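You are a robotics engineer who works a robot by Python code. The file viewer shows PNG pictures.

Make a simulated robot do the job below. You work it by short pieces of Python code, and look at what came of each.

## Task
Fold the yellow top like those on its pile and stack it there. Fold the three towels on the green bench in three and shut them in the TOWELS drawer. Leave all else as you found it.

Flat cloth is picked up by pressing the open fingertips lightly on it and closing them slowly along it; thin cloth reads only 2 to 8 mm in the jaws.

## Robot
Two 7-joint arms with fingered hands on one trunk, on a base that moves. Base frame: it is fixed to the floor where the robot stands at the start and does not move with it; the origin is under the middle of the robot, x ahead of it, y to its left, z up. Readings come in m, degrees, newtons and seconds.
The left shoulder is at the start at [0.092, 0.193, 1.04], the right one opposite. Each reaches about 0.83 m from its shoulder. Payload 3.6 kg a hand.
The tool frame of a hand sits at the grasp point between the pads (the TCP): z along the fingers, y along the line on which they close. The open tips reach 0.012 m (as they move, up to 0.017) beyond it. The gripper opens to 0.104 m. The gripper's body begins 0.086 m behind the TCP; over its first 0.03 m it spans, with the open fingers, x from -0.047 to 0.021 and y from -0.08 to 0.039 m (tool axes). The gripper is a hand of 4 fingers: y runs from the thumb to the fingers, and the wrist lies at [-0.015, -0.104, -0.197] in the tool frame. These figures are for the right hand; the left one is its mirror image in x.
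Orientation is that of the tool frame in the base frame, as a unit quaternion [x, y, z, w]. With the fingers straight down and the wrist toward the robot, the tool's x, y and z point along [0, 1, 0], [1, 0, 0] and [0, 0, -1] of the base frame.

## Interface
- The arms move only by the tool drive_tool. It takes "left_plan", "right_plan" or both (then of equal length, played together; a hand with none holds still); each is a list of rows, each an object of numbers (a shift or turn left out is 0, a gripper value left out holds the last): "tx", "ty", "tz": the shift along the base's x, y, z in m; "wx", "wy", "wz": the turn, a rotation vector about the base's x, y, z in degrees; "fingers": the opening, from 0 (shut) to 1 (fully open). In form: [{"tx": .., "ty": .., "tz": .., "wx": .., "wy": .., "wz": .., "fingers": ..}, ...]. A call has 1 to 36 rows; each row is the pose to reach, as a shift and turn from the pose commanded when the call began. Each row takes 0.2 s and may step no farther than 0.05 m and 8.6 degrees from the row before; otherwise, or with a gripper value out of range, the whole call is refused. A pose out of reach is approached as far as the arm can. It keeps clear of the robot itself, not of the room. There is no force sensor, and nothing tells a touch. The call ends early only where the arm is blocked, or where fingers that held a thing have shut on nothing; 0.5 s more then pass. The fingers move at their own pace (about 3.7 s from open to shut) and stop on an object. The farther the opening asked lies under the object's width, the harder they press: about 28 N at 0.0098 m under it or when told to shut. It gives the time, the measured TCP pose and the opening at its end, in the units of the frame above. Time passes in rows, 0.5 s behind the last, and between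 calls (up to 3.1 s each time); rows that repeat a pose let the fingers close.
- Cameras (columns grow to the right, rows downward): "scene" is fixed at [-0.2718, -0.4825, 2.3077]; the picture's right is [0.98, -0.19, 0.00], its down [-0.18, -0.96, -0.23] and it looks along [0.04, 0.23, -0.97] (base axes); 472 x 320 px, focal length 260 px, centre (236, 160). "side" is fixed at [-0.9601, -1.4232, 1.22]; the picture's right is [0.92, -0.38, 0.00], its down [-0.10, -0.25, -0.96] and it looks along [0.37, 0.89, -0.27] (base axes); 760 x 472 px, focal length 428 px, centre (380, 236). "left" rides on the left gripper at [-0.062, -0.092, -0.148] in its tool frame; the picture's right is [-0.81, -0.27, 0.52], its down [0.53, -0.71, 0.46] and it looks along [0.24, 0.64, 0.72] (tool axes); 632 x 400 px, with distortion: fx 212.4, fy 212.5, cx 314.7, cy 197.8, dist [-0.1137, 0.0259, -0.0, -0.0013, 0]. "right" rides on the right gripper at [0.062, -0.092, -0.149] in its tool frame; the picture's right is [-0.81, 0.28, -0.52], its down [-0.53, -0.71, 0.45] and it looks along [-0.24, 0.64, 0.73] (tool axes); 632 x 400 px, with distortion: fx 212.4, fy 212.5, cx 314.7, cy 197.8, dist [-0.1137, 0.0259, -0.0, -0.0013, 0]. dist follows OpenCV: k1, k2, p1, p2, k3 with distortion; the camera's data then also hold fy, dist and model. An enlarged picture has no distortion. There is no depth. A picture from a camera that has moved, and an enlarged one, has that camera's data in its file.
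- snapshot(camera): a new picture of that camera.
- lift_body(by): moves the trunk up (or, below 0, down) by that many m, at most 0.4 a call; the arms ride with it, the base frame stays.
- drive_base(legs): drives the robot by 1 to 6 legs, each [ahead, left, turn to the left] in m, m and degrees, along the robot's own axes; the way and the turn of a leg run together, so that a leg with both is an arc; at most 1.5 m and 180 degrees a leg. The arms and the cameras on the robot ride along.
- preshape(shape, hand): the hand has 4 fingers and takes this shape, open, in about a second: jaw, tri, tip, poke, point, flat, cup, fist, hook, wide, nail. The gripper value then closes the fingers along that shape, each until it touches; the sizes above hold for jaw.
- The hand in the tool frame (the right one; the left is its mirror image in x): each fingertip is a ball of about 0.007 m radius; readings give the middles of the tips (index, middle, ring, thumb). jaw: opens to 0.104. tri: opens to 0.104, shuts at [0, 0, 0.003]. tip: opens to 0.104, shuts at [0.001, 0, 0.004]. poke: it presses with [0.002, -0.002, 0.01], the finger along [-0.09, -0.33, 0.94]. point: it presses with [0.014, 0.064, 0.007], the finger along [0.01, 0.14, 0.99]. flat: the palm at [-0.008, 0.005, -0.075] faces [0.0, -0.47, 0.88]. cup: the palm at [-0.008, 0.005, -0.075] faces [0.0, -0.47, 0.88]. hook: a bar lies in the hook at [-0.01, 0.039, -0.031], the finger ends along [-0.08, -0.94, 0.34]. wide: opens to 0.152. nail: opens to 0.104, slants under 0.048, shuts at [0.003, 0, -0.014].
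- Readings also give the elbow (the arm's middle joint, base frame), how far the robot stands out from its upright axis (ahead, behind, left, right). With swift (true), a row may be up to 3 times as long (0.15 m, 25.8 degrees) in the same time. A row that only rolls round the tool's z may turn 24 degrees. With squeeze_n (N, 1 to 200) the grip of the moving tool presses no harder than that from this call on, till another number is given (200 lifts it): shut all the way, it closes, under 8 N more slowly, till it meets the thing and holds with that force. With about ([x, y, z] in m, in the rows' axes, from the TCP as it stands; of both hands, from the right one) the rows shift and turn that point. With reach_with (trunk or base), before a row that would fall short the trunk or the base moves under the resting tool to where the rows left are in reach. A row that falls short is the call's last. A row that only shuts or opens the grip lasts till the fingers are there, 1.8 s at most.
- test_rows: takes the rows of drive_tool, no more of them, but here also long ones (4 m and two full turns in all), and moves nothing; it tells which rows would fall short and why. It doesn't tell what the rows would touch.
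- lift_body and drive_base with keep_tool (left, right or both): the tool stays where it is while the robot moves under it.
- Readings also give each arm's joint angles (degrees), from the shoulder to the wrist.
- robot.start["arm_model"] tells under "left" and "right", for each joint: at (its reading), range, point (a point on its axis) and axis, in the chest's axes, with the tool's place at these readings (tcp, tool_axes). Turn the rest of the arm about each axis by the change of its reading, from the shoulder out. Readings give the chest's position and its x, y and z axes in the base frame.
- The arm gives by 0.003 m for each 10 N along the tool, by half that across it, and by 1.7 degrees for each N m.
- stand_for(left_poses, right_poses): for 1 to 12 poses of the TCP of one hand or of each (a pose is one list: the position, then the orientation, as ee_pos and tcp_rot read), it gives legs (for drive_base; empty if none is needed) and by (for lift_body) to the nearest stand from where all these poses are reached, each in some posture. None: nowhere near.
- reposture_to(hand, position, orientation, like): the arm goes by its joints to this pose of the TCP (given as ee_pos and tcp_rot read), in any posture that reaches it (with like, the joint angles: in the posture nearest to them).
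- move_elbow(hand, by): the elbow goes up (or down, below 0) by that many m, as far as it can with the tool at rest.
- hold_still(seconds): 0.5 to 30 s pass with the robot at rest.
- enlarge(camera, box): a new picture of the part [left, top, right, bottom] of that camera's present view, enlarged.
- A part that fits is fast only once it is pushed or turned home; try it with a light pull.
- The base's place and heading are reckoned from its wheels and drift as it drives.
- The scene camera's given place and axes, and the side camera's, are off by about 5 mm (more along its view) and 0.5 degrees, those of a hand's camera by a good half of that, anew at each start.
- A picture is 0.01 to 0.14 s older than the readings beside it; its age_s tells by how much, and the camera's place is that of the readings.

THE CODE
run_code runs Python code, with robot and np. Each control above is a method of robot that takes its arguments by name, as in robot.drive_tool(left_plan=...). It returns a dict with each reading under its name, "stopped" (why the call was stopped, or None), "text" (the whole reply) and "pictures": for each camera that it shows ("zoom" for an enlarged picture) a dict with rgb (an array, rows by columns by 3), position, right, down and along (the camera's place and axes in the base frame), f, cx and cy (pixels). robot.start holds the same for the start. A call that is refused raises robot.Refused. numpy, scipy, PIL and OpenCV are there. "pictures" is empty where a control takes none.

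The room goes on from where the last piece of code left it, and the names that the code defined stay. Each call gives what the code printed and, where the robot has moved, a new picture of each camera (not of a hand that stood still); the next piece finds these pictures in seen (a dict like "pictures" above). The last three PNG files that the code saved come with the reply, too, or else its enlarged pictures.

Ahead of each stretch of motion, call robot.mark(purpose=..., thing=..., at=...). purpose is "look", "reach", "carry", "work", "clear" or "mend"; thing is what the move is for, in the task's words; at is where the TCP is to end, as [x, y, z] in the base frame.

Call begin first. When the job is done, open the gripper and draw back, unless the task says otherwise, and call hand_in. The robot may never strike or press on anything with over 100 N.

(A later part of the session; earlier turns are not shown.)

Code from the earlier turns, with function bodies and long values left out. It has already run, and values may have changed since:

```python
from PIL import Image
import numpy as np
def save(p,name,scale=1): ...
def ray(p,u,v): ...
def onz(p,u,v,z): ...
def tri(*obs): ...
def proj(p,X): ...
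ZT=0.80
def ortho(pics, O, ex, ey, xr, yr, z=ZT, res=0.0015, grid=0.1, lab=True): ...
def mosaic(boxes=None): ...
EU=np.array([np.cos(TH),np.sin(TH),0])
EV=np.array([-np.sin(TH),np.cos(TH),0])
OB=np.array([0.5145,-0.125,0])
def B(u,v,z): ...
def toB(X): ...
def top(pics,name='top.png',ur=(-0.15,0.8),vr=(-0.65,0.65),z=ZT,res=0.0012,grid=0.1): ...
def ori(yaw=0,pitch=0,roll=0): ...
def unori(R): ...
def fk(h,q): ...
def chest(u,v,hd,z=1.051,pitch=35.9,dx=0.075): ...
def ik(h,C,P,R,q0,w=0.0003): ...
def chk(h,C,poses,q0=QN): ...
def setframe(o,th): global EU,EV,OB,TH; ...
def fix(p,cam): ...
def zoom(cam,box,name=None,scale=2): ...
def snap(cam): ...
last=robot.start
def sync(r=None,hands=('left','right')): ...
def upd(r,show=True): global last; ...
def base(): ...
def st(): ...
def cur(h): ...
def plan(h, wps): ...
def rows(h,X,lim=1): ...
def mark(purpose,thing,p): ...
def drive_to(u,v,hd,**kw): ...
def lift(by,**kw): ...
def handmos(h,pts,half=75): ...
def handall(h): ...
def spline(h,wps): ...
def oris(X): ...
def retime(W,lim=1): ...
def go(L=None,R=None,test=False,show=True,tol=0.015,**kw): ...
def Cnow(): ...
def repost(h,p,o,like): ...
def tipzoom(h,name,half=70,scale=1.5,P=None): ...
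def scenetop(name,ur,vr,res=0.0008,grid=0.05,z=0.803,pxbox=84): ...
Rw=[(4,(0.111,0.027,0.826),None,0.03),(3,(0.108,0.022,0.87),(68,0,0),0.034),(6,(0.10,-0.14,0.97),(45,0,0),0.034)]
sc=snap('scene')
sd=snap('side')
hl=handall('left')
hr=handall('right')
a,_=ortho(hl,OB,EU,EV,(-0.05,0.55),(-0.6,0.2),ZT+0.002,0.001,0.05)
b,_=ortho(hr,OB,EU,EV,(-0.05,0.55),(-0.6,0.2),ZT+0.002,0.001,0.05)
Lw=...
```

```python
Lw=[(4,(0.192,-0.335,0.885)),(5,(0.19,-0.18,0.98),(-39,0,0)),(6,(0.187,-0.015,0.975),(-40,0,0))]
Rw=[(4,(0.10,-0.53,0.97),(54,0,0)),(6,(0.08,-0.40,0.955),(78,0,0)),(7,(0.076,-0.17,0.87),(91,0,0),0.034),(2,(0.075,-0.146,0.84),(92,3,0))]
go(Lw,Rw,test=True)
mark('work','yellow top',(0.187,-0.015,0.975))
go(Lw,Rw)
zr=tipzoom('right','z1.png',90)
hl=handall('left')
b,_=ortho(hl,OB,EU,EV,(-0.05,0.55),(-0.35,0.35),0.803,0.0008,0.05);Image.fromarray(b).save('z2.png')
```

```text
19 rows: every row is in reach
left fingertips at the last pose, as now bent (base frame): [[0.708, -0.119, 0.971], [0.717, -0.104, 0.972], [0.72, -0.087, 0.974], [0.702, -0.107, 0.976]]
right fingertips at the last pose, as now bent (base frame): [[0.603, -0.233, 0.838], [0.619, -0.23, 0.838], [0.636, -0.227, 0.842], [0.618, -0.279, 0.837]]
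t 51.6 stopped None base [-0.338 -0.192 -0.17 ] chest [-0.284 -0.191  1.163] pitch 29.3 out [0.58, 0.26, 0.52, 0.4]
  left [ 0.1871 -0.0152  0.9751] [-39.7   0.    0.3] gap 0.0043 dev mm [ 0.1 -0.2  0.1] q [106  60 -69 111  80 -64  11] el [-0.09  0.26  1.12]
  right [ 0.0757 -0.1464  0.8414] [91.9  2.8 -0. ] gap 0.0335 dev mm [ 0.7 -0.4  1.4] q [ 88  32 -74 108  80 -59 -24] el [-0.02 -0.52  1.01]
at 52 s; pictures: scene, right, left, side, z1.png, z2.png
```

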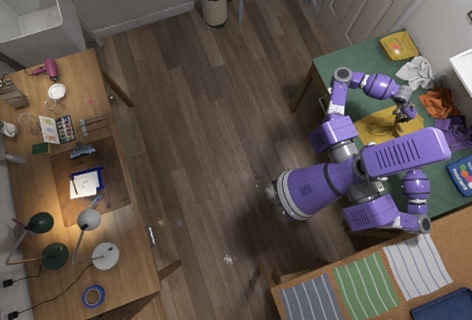

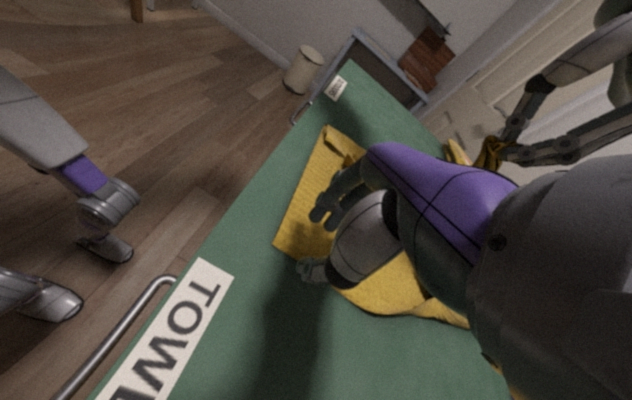

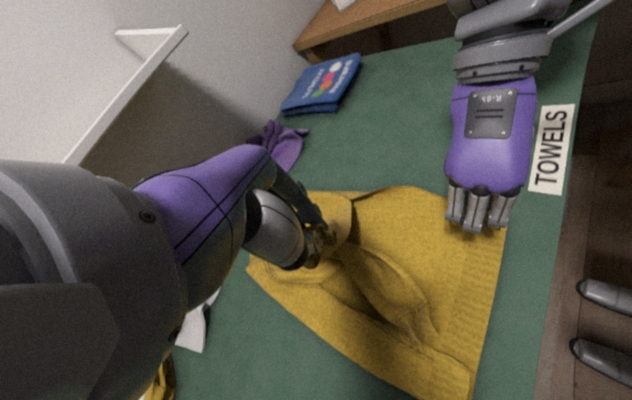

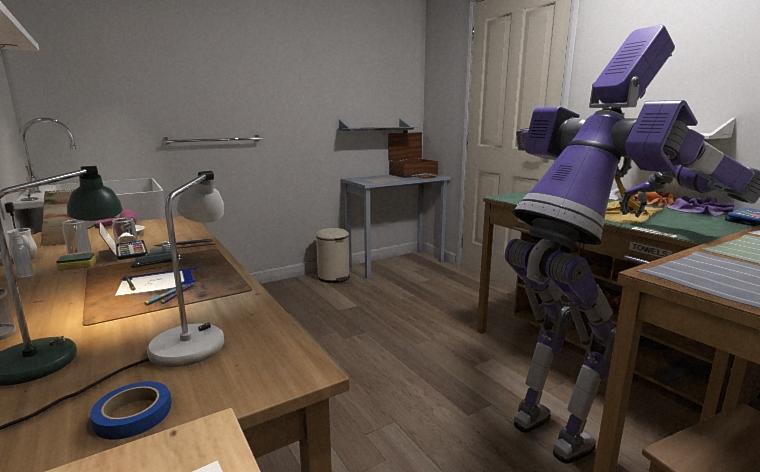

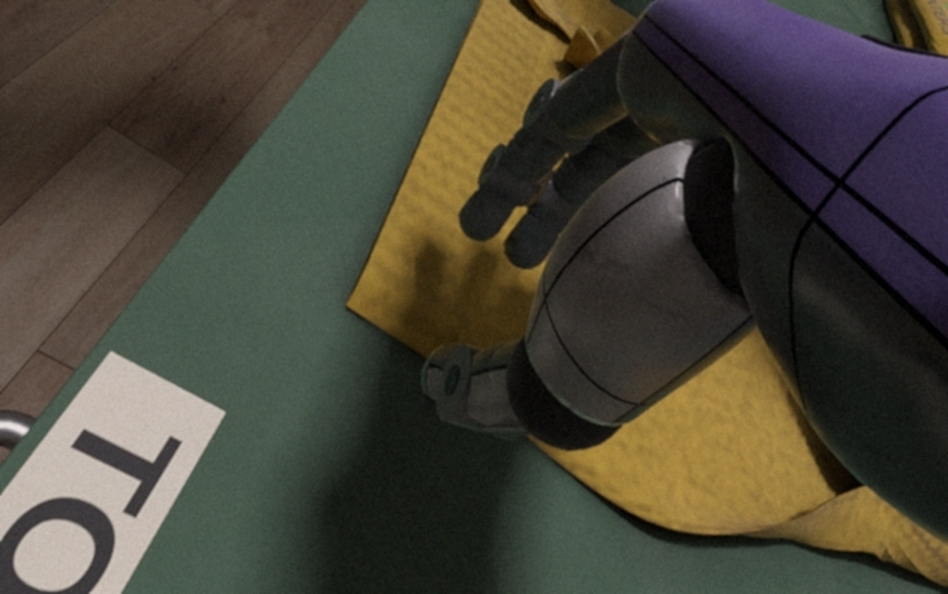

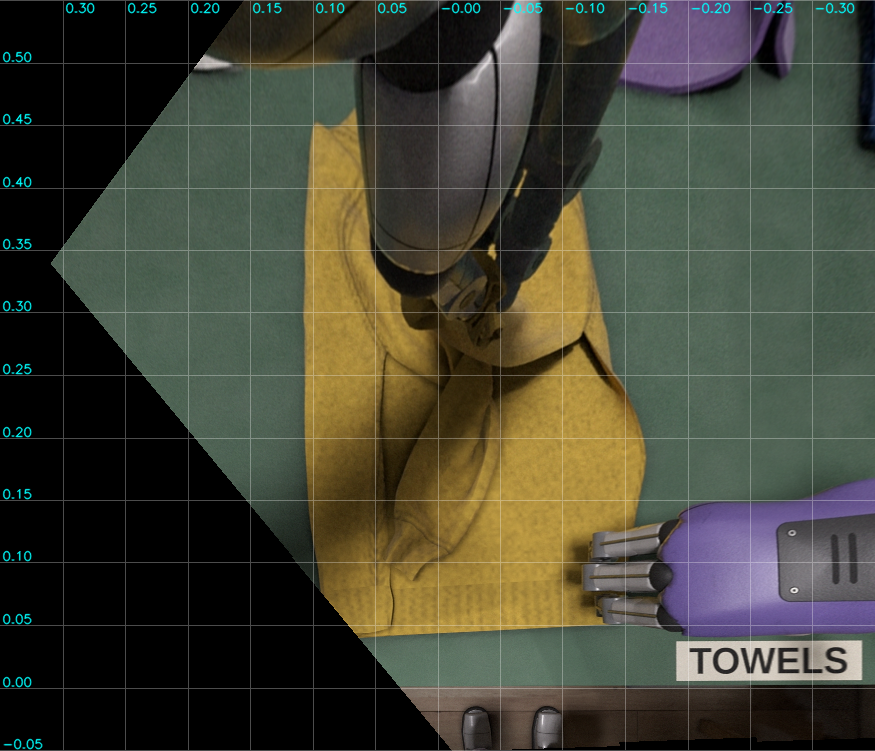

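```python
print(toB(onz(zr,346/1.5,307/1.5,0.803)))
mark('reach','yellow top',(0.074,-0.127,0.811))
go(R=[(3,(0.074,-0.141,0.812),(92,6,0)),(6,(0.074,-0.128,0.8105),(92,3,0),0.0),(1,)],squeeze_n=14)
print(last['right_fingertips'])
_=tipzoom('right','z1.png',60)
```

```text
[ 0.0535 -0.1518  0.803 ]
t 54.1 stopped None base [-0.338 -0.192 -0.17 ] chest [-0.284 -0.191  1.163] pitch 29.3 out [0.58, 0.26, 0.52, 0.38]
  left [ 0.187  -0.0152  0.9752] [-39.7   0.    0.3] gap 0.0043 dev mm [-0.  -0.2  0.2] q [106  60 -69 111  80 -64  11] el [-0.09  0.26  1.12]
  right [ 0.0745 -0.1276  0.8121] [91.9  3.1  0. ] gap 0.01 dev mm [0.5 0.4 1.6] q [ 85  28 -76 104  76 -57 -25] el [-0.02 -0.51  1.  ]
[[0.006, 0.0096, 0.0034], [-0.011, 0.0084, 0.0012], [-0.027, 0.0083, 0.0009], [0.0004, -0.002, -0.001]]
at 54 s; pictures: scene, right, side, z1.png
```

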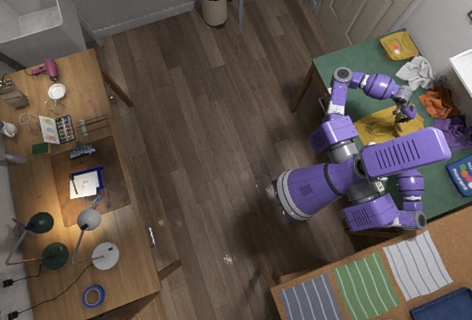

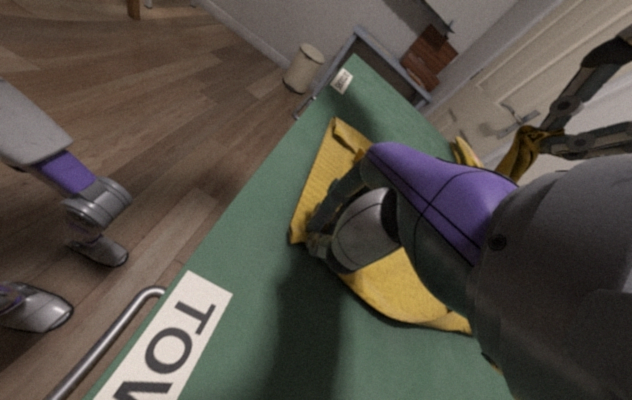

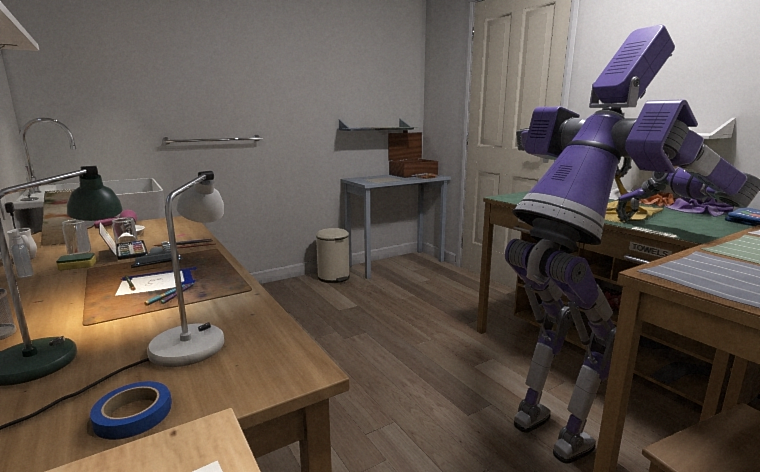

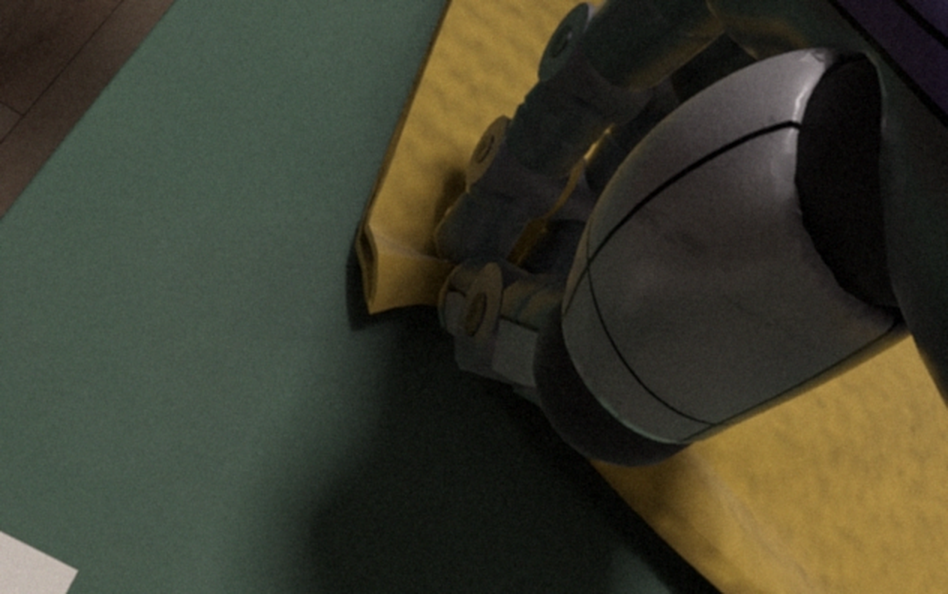

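```python
Lw=[(4,(0.184,0.065,0.945)),(5,(0.182,0.138,0.875))]
Rw=[(2,(0.074,-0.118,0.835),(92,-4,0)),(3,(0.073,-0.085,0.845),(92,-18,0)),(4,(0.072,-0.047,0.825),(92,-30,0))]
go(Lw,Rw,test=True)
mark('work','yellow top',(0.182,0.138,0.875))
go(Lw,Rw)
_=tipzoom('right','z1.png',80)
hl=handall('left')
b,_=ortho(hl,OB,EU,EV,(-0.05,0.55),(-0.35,0.35),0.81,0.0008,0.05);Image.fromarray(b).save('z3.png')
_=scenetop('z2.png',(-0.05,0.55),(-0.35,0.35))
```

```text
9 rows: every row is in reach
left fingertips at the last pose, as now bent (base frame): [[0.676, 0.031, 0.871], [0.685, 0.047, 0.871], [0.688, 0.063, 0.875], [0.672, 0.043, 0.876]]
right fingertips at the last pose, as now bent (base frame): [[0.586, -0.153, 0.818], [0.603, -0.151, 0.82], [0.619, -0.147, 0.822], [0.593, -0.16, 0.828]]
t 56.4 stopped None base [-0.338 -0.192 -0.17 ] chest [-0.284 -0.191  1.163] pitch 29.3 out [0.58, 0.26, 0.55, 0.26]
  left [0.1819 0.1383 0.8749] [-39.8   0.    0.3] gap 0.0043 dev mm [-0.1  0.3 -0.1] q [ 91  75 -70  97  96 -48 -24] el [-0.17  0.29  1.11]
  right [ 0.072  -0.0462  0.8268] [ 92.4 -30.    0.3] gap 0.0027 dev mm [-0.   0.8  1.8] q [101  -6 -88  77  73 -83  -9] el [ 0.03 -0.32  1.06]
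at 57 s; pictures: scene, right, left, side, z1.png, z3.png, z2.png
```

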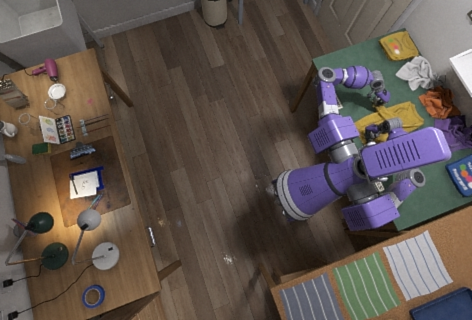

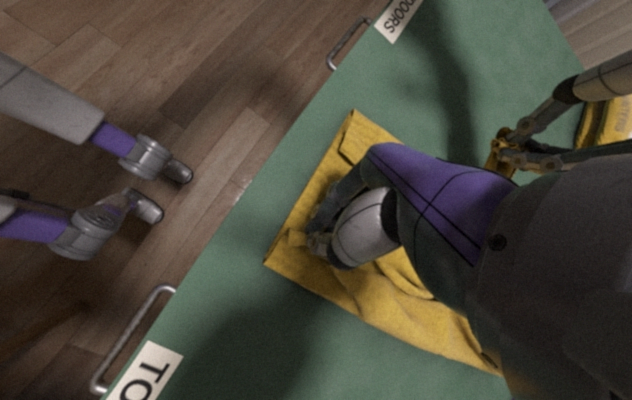

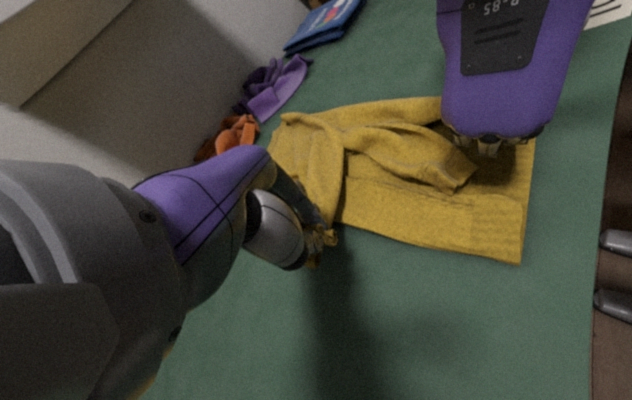

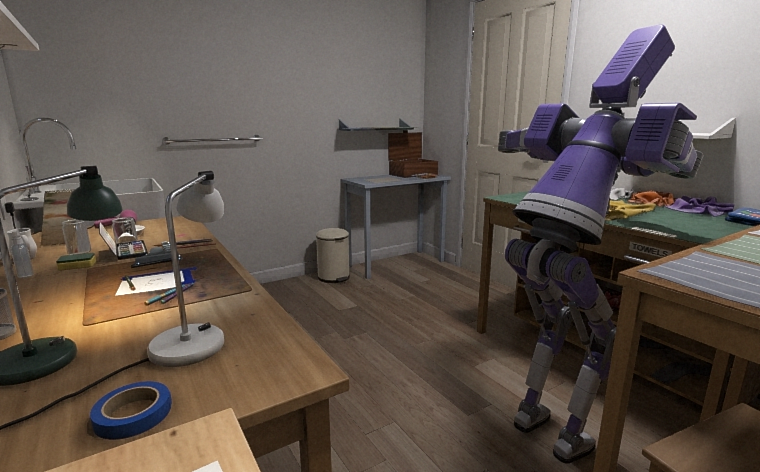

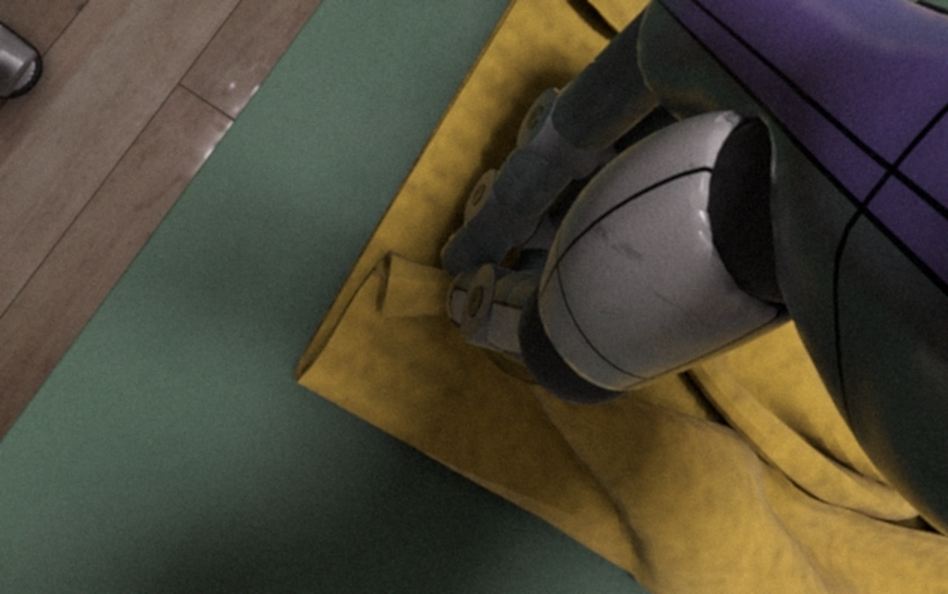

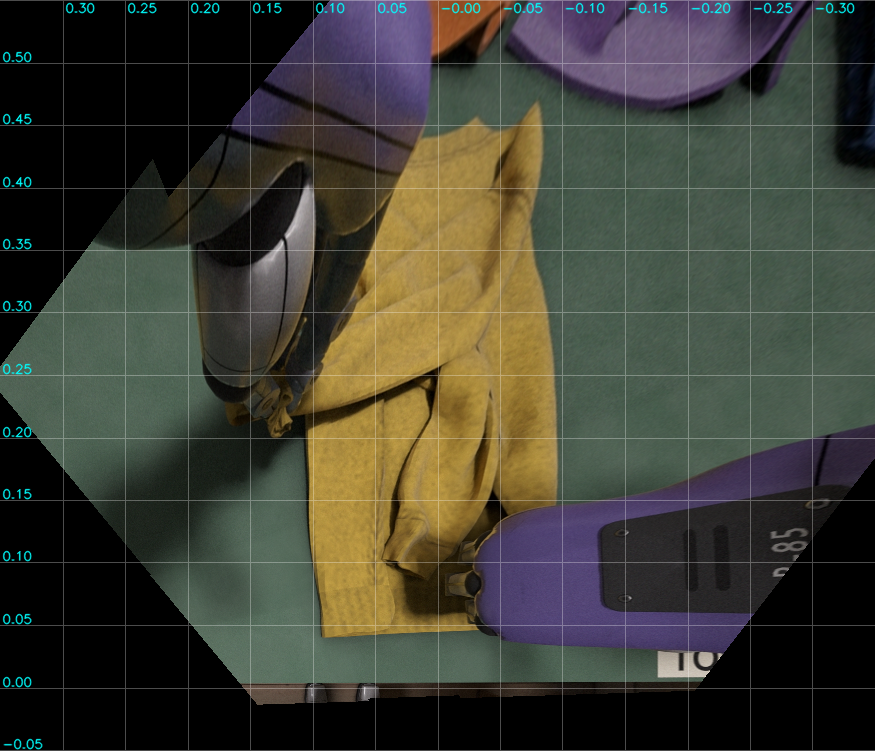

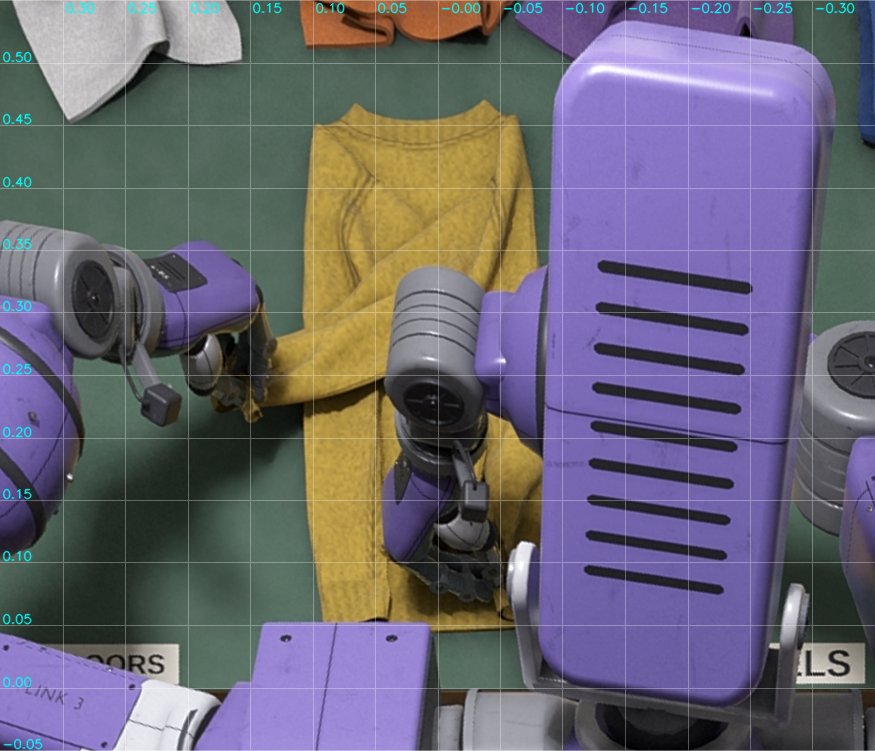

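```python
mark('clear','yellow top',(0.10,-0.26,0.95))
Rw=[(4,(0.072,-0.038,0.831),(92,-26,0),0.024),(3,(0.07,-0.028,0.875),(88,-18,0),0.03),(4,(0.07,-0.12,0.93),(70,-4,0)),(5,(0.10,-0.26,0.95),(45,0,0))]
Lw=[(9,(0.182,0.138,0.875)),(4,(0.16,0.07,0.893),(-52,0,0)),(5,(0.12,-0.01,0.858),(-68,0,0)),(2,(0.115,-0.018,0.842),(-70,0,0))]
go(Lw,Rw,test=True)
go(Lw,Rw)
_=tipzoom('right','z1.png',80,P=(0.2,0.0,0.81));_=tipzoom('left','z3.png',110)
_=scenetop('z2.png',(-0.05,0.55),(-0.35,0.35))
```

```text
20 rows: every row is in reach
left fingertips at the last pose, as now bent (base frame): [[0.631, -0.135, 0.838], [0.646, -0.126, 0.838], [0.657, -0.113, 0.842], [0.633, -0.122, 0.843]]
right fingertips at the last pose, as now bent (base frame): [[0.658, -0.355, 0.947], [0.67, -0.366, 0.948], [0.681, -0.377, 0.95], [0.655, -0.365, 0.951]]
t 61.1 stopped None base [-0.338 -0.192 -0.17 ] chest [-0.284 -0.191  1.165] pitch 29.1 out [0.51, 0.26, 0.53, 0.49]
  left [ 0.1152 -0.0182  0.8417] [-70.1  -0.    0. ] gap 0.0043 dev mm [ 0.2 -0.2 -0.3] q [ 88  64 -74 111  92 -50 -32] el [-0.12  0.27  1.08]
  right [ 0.1004 -0.2597  0.9515] [44.9  0.2 -0.2] gap 0.0292 dev mm [0.4 0.3 1.5] q [ 99  51 -68 130  64 -70  32] el [-0.06 -0.61  1.09]
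at 61 s; pictures: scene, right, left, side, z1.png, z3.png, z2.png
```

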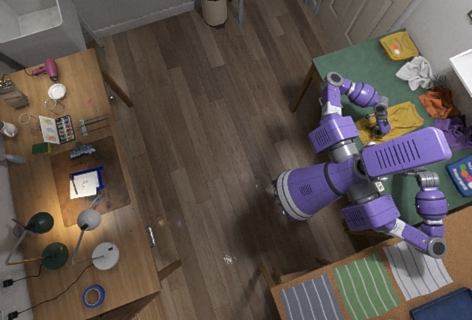

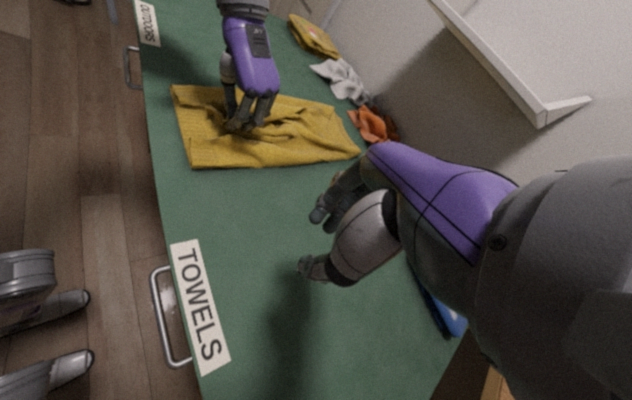

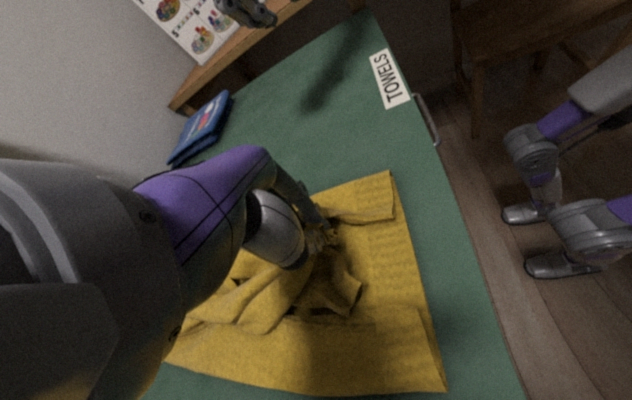

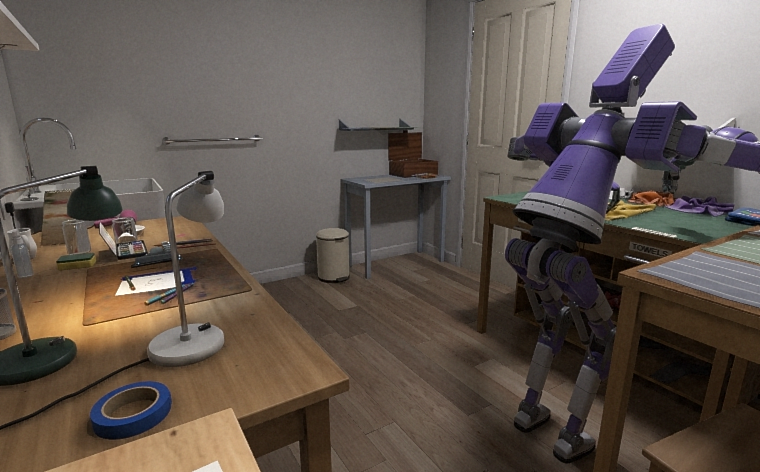

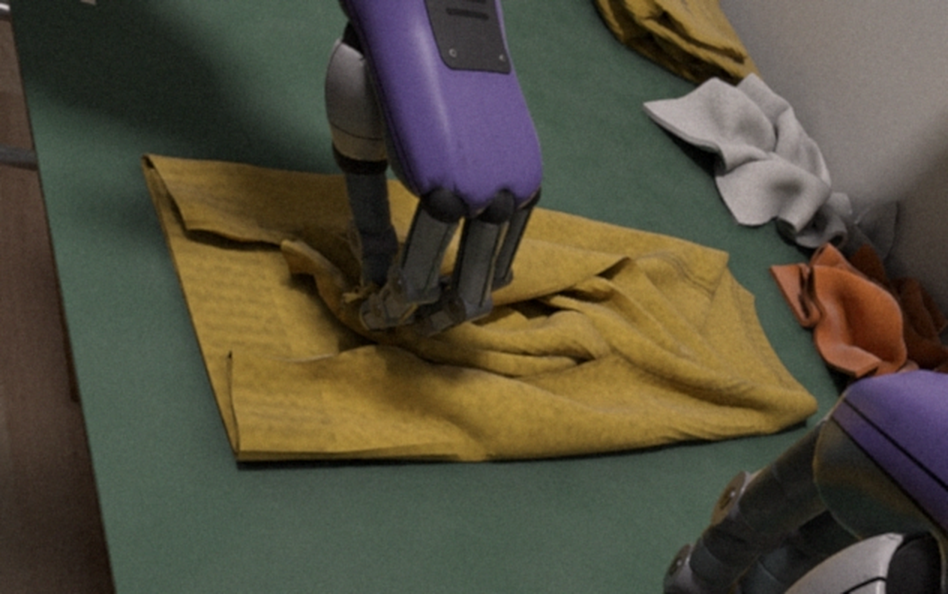

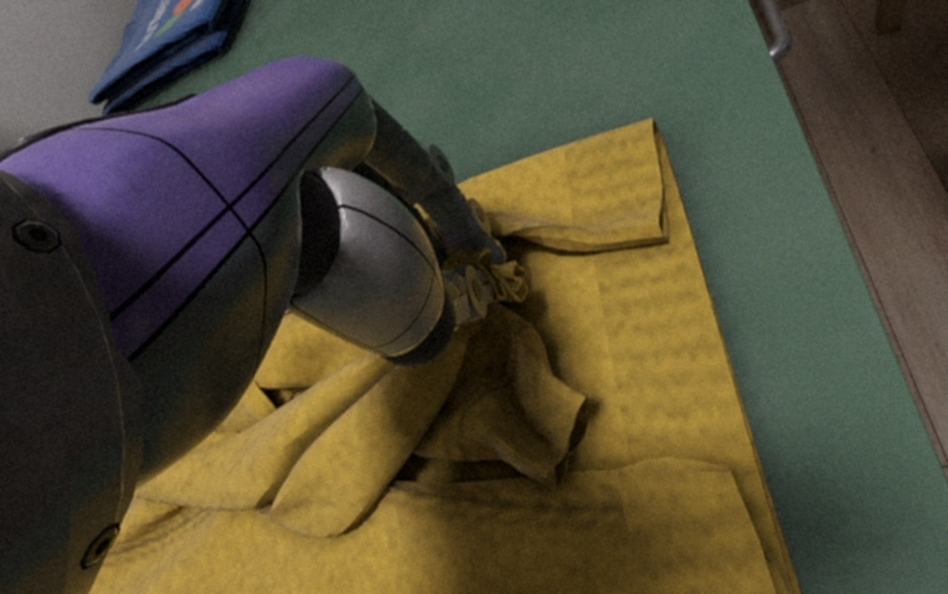

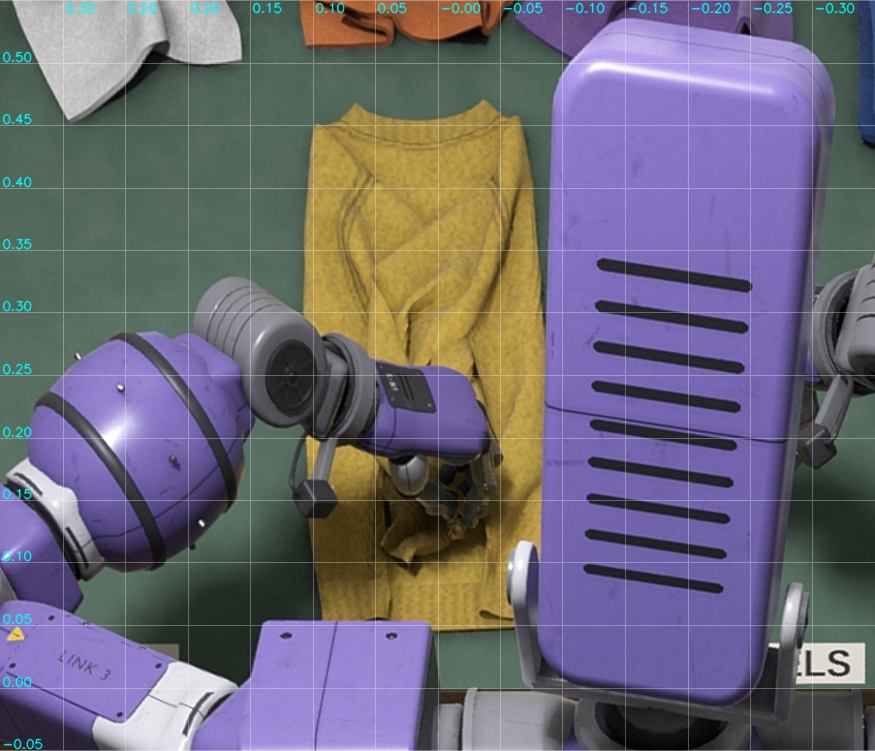

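```python
mark('clear','yellow top',(0.25,-0.10,0.94))
# hands end where the base step (+0.08,+0.21) puts them over the shoulders
Lw=[(4,(0.113,-0.019,0.842),None,0.03),(3,(0.115,-0.02,0.885),(-66,0,0),0.04),(6,(0.27,-0.11,0.94),(-38,0,0),0.06)]
Rw=[(5,(0.12,-0.265,0.95),None,0.045),(8,(0.27,-0.28,0.94),(38,0,0),0.06)]
go(Lw,Rw,test=True)
go(Lw,Rw)
mark('reach','yellow top',(0.436,0.085,0.813))
drive_to(-0.26,0.02,0)
hl=handall('left');hr=handall('right')
a,_=ortho(hl,OB,EU,EV,(-0.0,0.6),(-0.3,0.3),0.81,0.0008,0.05)
b,_=ortho(hr,OB,EU,EV,(-0.0,0.6),(-0.3,0.3),0.81,0.0008,0.05)
Image.fromarray(np.hstack([a,b])).save('z1.png')
```

```text
14 rows: every row is in reach
left fingertips at the last pose, as now bent (base frame): [[0.805, -0.199, 0.936], [0.814, -0.184, 0.936], [0.815, -0.166, 0.94], [0.8, -0.187, 0.941]]
right fingertips at the last pose, as now bent (base frame): [[0.838, -0.335, 0.937], [0.851, -0.346, 0.937], [0.864, -0.357, 0.941], [0.813, -0.372, 0.938]]
t 64.6 stopped None base [-0.338 -0.192 -0.17 ] chest [-0.285 -0.191  1.164] pitch 29.1 out [0.68, 0.26, 0.44, 0.44]
  left [ 0.2694 -0.1097  0.9407] [-38.2  -0.1  -0.2] gap 0.0597 dev mm [-0.6  0.3  0.7] q [106  38 -74  90  72 -62  14] el [-0.01  0.17  1.1 ]
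  right [ 0.27   -0.2794  0.9418] [38.   0.3  0.1] gap 0.0591 dev mm [0.  0.6 1.8] q [103  37 -68  90  70 -64  12] el [-0.01 -0.55  1.09]
t 67.4 stopped None base [-0.263  0.022  0.03 ] chest [-0.206  0.022  1.164] pitch 29.2 out [0.68, 0.26, 0.44, 0.44]
  left [0.3477 0.1055 0.94  ] [-38.1  -0.1  -0.2] gap 0.0597 dev mm [0. 0. 0.] q [106  38 -74  90  71 -62  14] el [0.07 0.38 1.1 ]
  right [ 0.3491 -0.0646  0.9413] [38.2  0.3 -0. ] gap 0.0591 dev mm [0. 0. 0.] q [103  37 -68  90  70 -64  12] el [ 0.07 -0.34  1.09]
at 67 s; pictures: scene, right, left, side, z1.png
```

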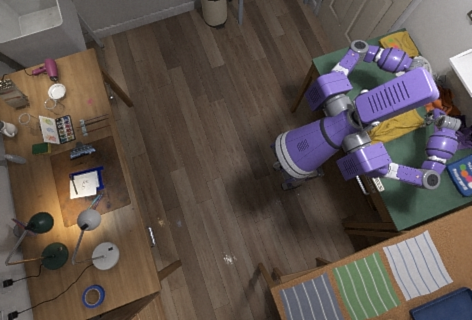

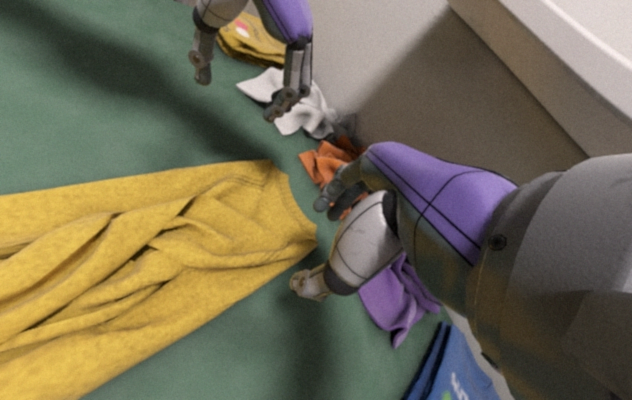

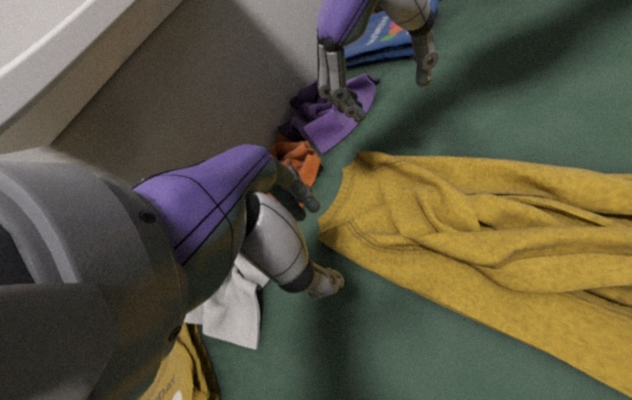

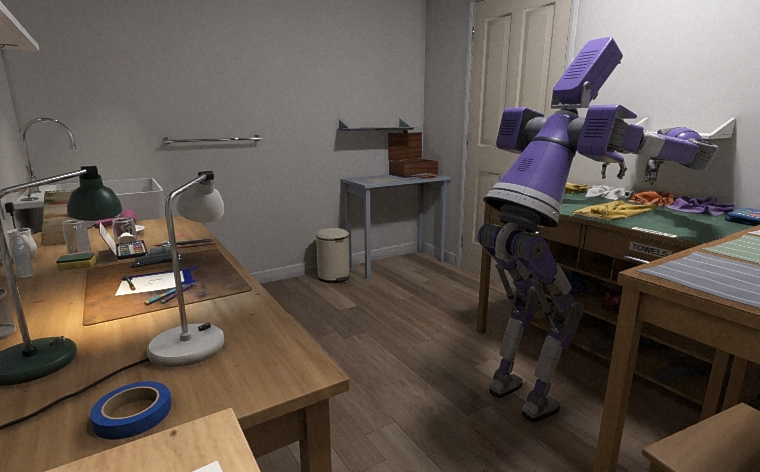

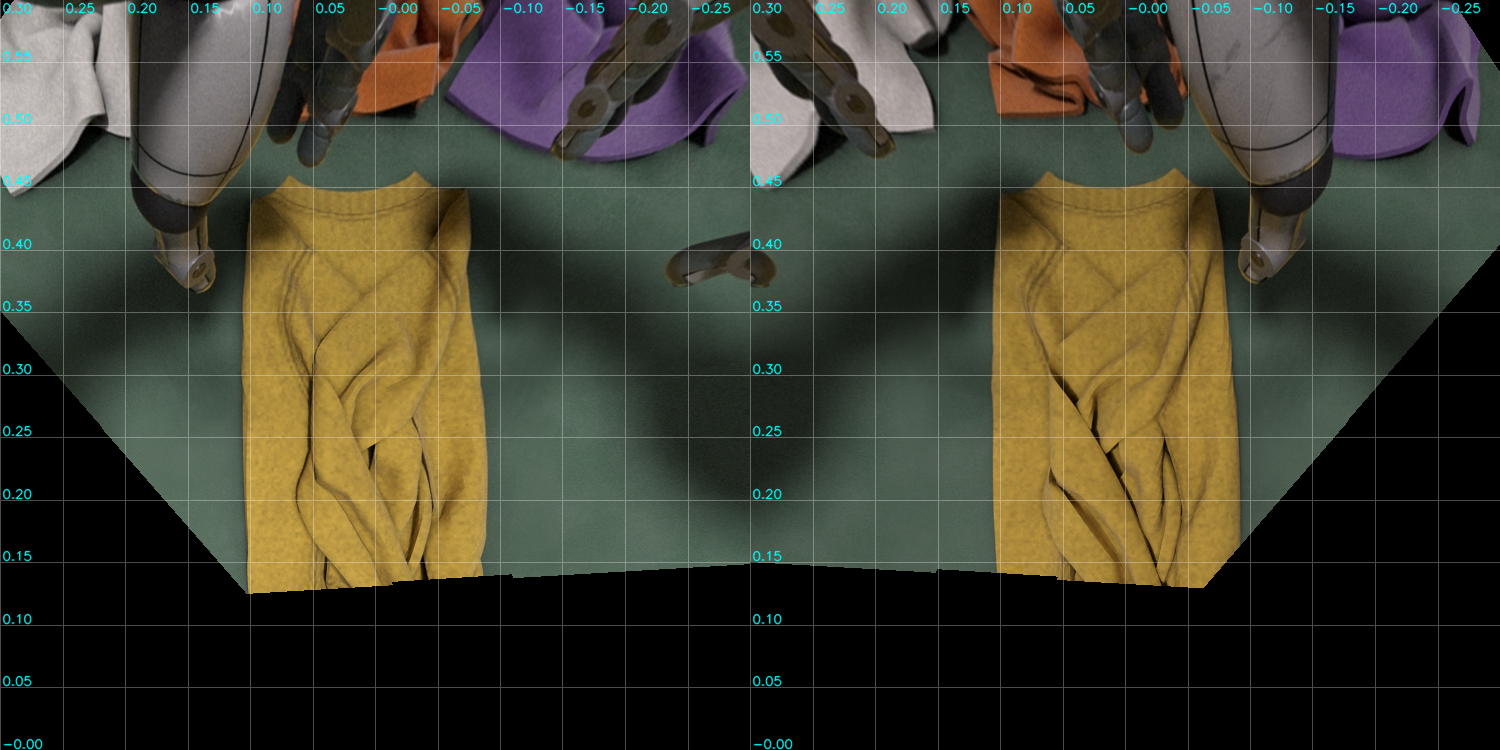

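```python
Lp=[(4,(0.425,0.09,0.86),(-38,0,0),0.064),(3,(0.431,0.088,0.818)),(1,(0.431,0.088,0.8125)),(10,(0.431,0.088,0.8108),None,0.0),(1,)]
Rp=[(4,(0.43,-0.06,0.86),(38,0,0),0.064),(3,(0.437,-0.057,0.818)),(1,(0.437,-0.057,0.8125)),(10,(0.437,-0.057,0.8108),None,0.0),(1,)]
Lf=[(3,(0.405,0.088,0.89)),(4,(0.31,0.086,0.965),(-32,10,0)),(4,(0.19,0.082,0.955),(-28,20,-5)),(5,(0.075,0.078,0.845),(-25,30,-10))]
Rf=[(3,(0.41,-0.058,0.89)),(4,(0.315,-0.061,0.965),(32,10,0)),(4,(0.195,-0.066,0.955),(28,20,5)),(5,(0.08,-0.07,0.845),(25,30,10))]
go(Lp+Lf,Rp+Rf,test=True)
```

```text
35 rows: left hand would fall short: row 31, 32, 33, 34, 35 (row 31: joint 4 at its end (1 is at the shoulder); short by 0.014 m and 1.0 degrees; the last pose is in reach with the trunk moved by 0.05 m; with reach_with the robot looks for a place from which the rows are in reach)
right hand would fall short: row 31, 32, 33, 34, 35 (row 31: joint 4 at its end (1 is at the shoulder); short by 0.01 m and 1.0 degrees; the last pose is in reach with the trunk moved by 0.05 m; with reach_with the robot looks for a place from which the rows are in reach)
left fingertips at the last pose, as now bent (base frame): [[0.606, -0.051, 0.861], [0.612, -0.035, 0.859], [0.617, -0.018, 0.86], [0.546, -0.028, 0.824]]
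right fingertips at the last pose, as now bent (base frame): [[0.629, -0.156, 0.861], [0.639, -0.169, 0.858], [0.649, -0.184, 0.859], [0.579, -0.198, 0.824]]
at 67 s; pictures: scene, side
```

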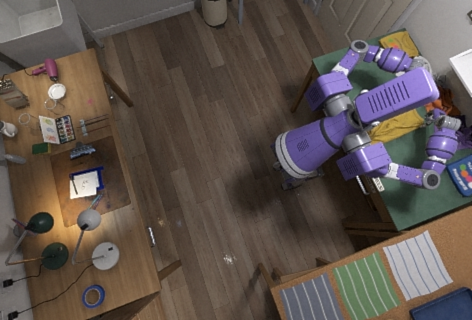

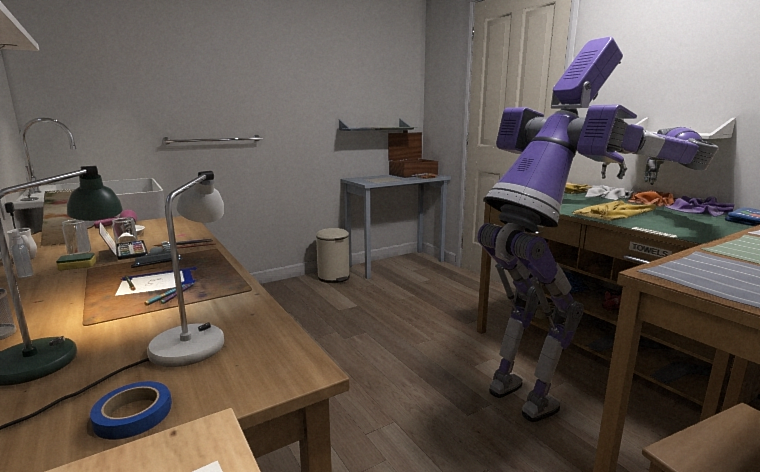

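```python
go(Lp,Rp,squeeze_n=16)
print(last['left_fingertips'],last['right_fingertips'])
_=tipzoom('left','z1.png',70);_=tipzoom('right','z2.png',70)
```

```text
t 72.3 stopped None base [-0.263  0.022  0.03 ] chest [-0.206  0.022  1.164] pitch 29.2 out [0.76, 0.26, 0.34, 0.34]
  left [0.4311 0.088  0.8125] [-38.    0.   -0.2] gap 0.0089 dev mm [0.1 0.  1.7] q [ 97  18 -72  50  74 -48 -11] el [0.1  0.28 1.05]
  right [ 0.4364 -0.0568  0.8111] [38.2  0.3 -0. ] gap 0.0089 dev mm [-0.6  0.2  0.3] q [ 96  18 -67  48  73 -49 -15] el [ 0.1  -0.24  1.04]
[[-0.0067, 0.0114, 0.0031], [0.0111, 0.0095, 0.0032], [0.0277, 0.0062, 0.0005], [-0.0013, -0.0041, -0.0013]] [[0.0062, 0.0076, 0.0018], [-0.0113, 0.0073, 0.0027], [-0.0276, 0.0065, 0.0013], [0.0003, 0.0013, -0.0017]]
at 73 s; pictures: scene, right, left, side, z1.png, z2.png
```

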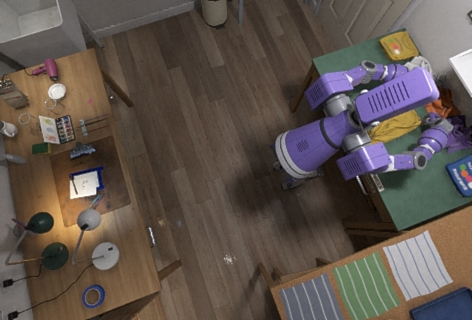

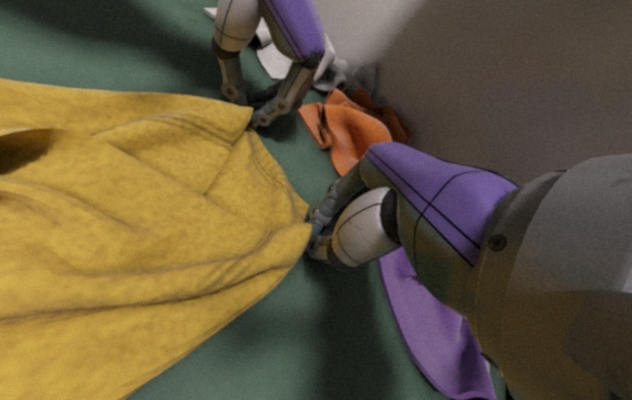

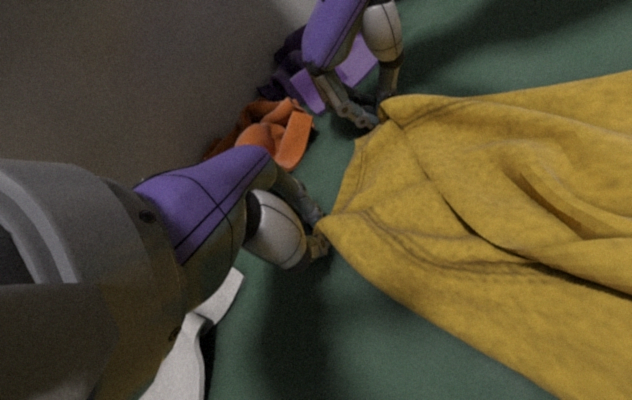

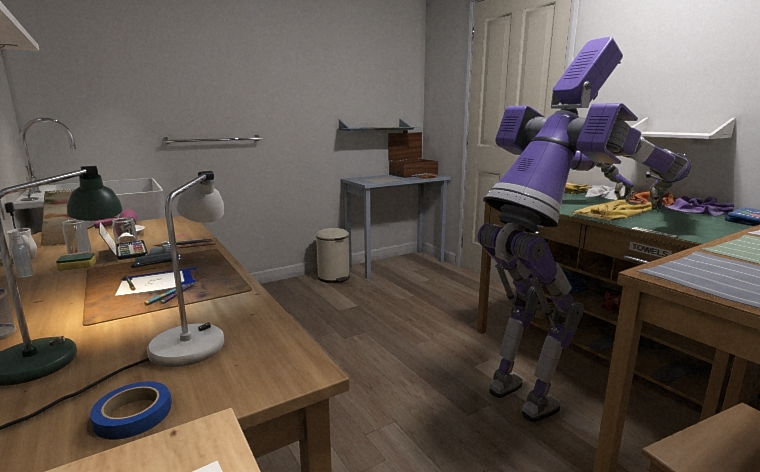

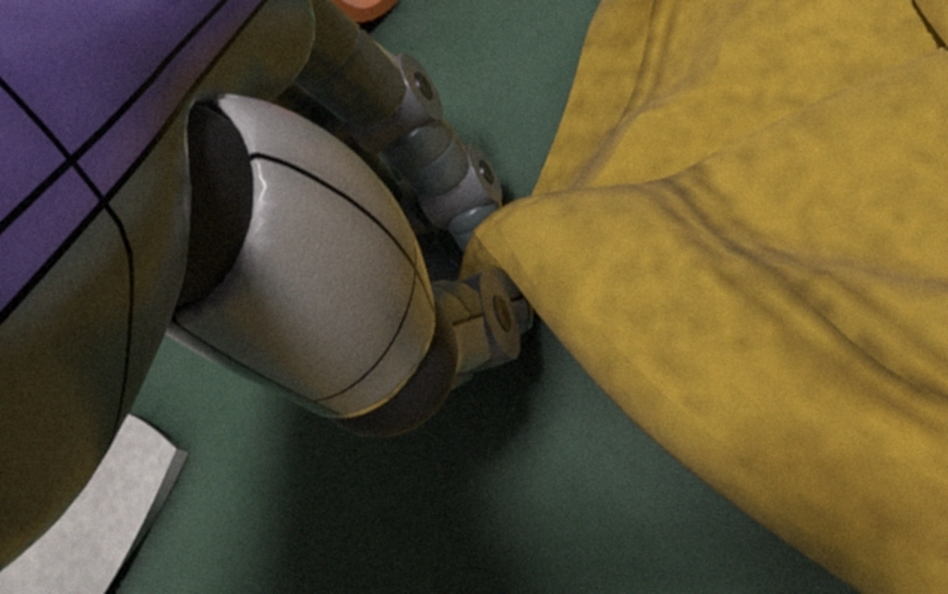

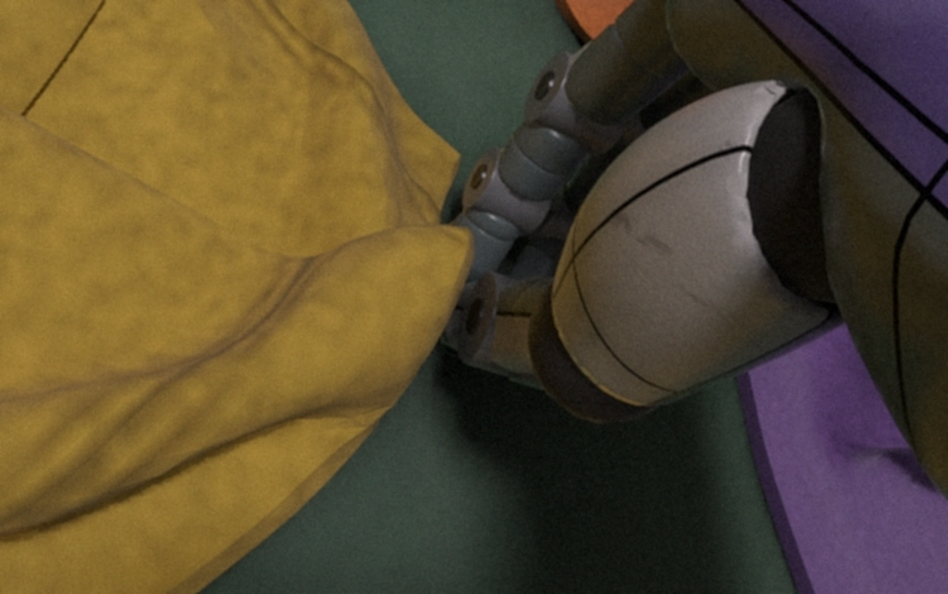

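```python
_=tipzoom('left','z1.png',40,P=(0.43,-0.05,0.82));_=tipzoom('right','z2.png',40,P=(0.43,0.08,0.82))
hl=handall('left');hr=handall('right')
a,_=ortho(hl,OB,EU,EV,(0.25,0.52),(-0.15,0.18),0.808,0.0005,0.025)
b,_=ortho(hr,OB,EU,EV,(0.25,0.52),(-0.15,0.18),0.808,0.0005,0.025)
Image.fromarray(np.hstack([a,b])).save('z3.png')
```

```text
at 73 s; pictures: z1.png, z2.png, z3.png
```

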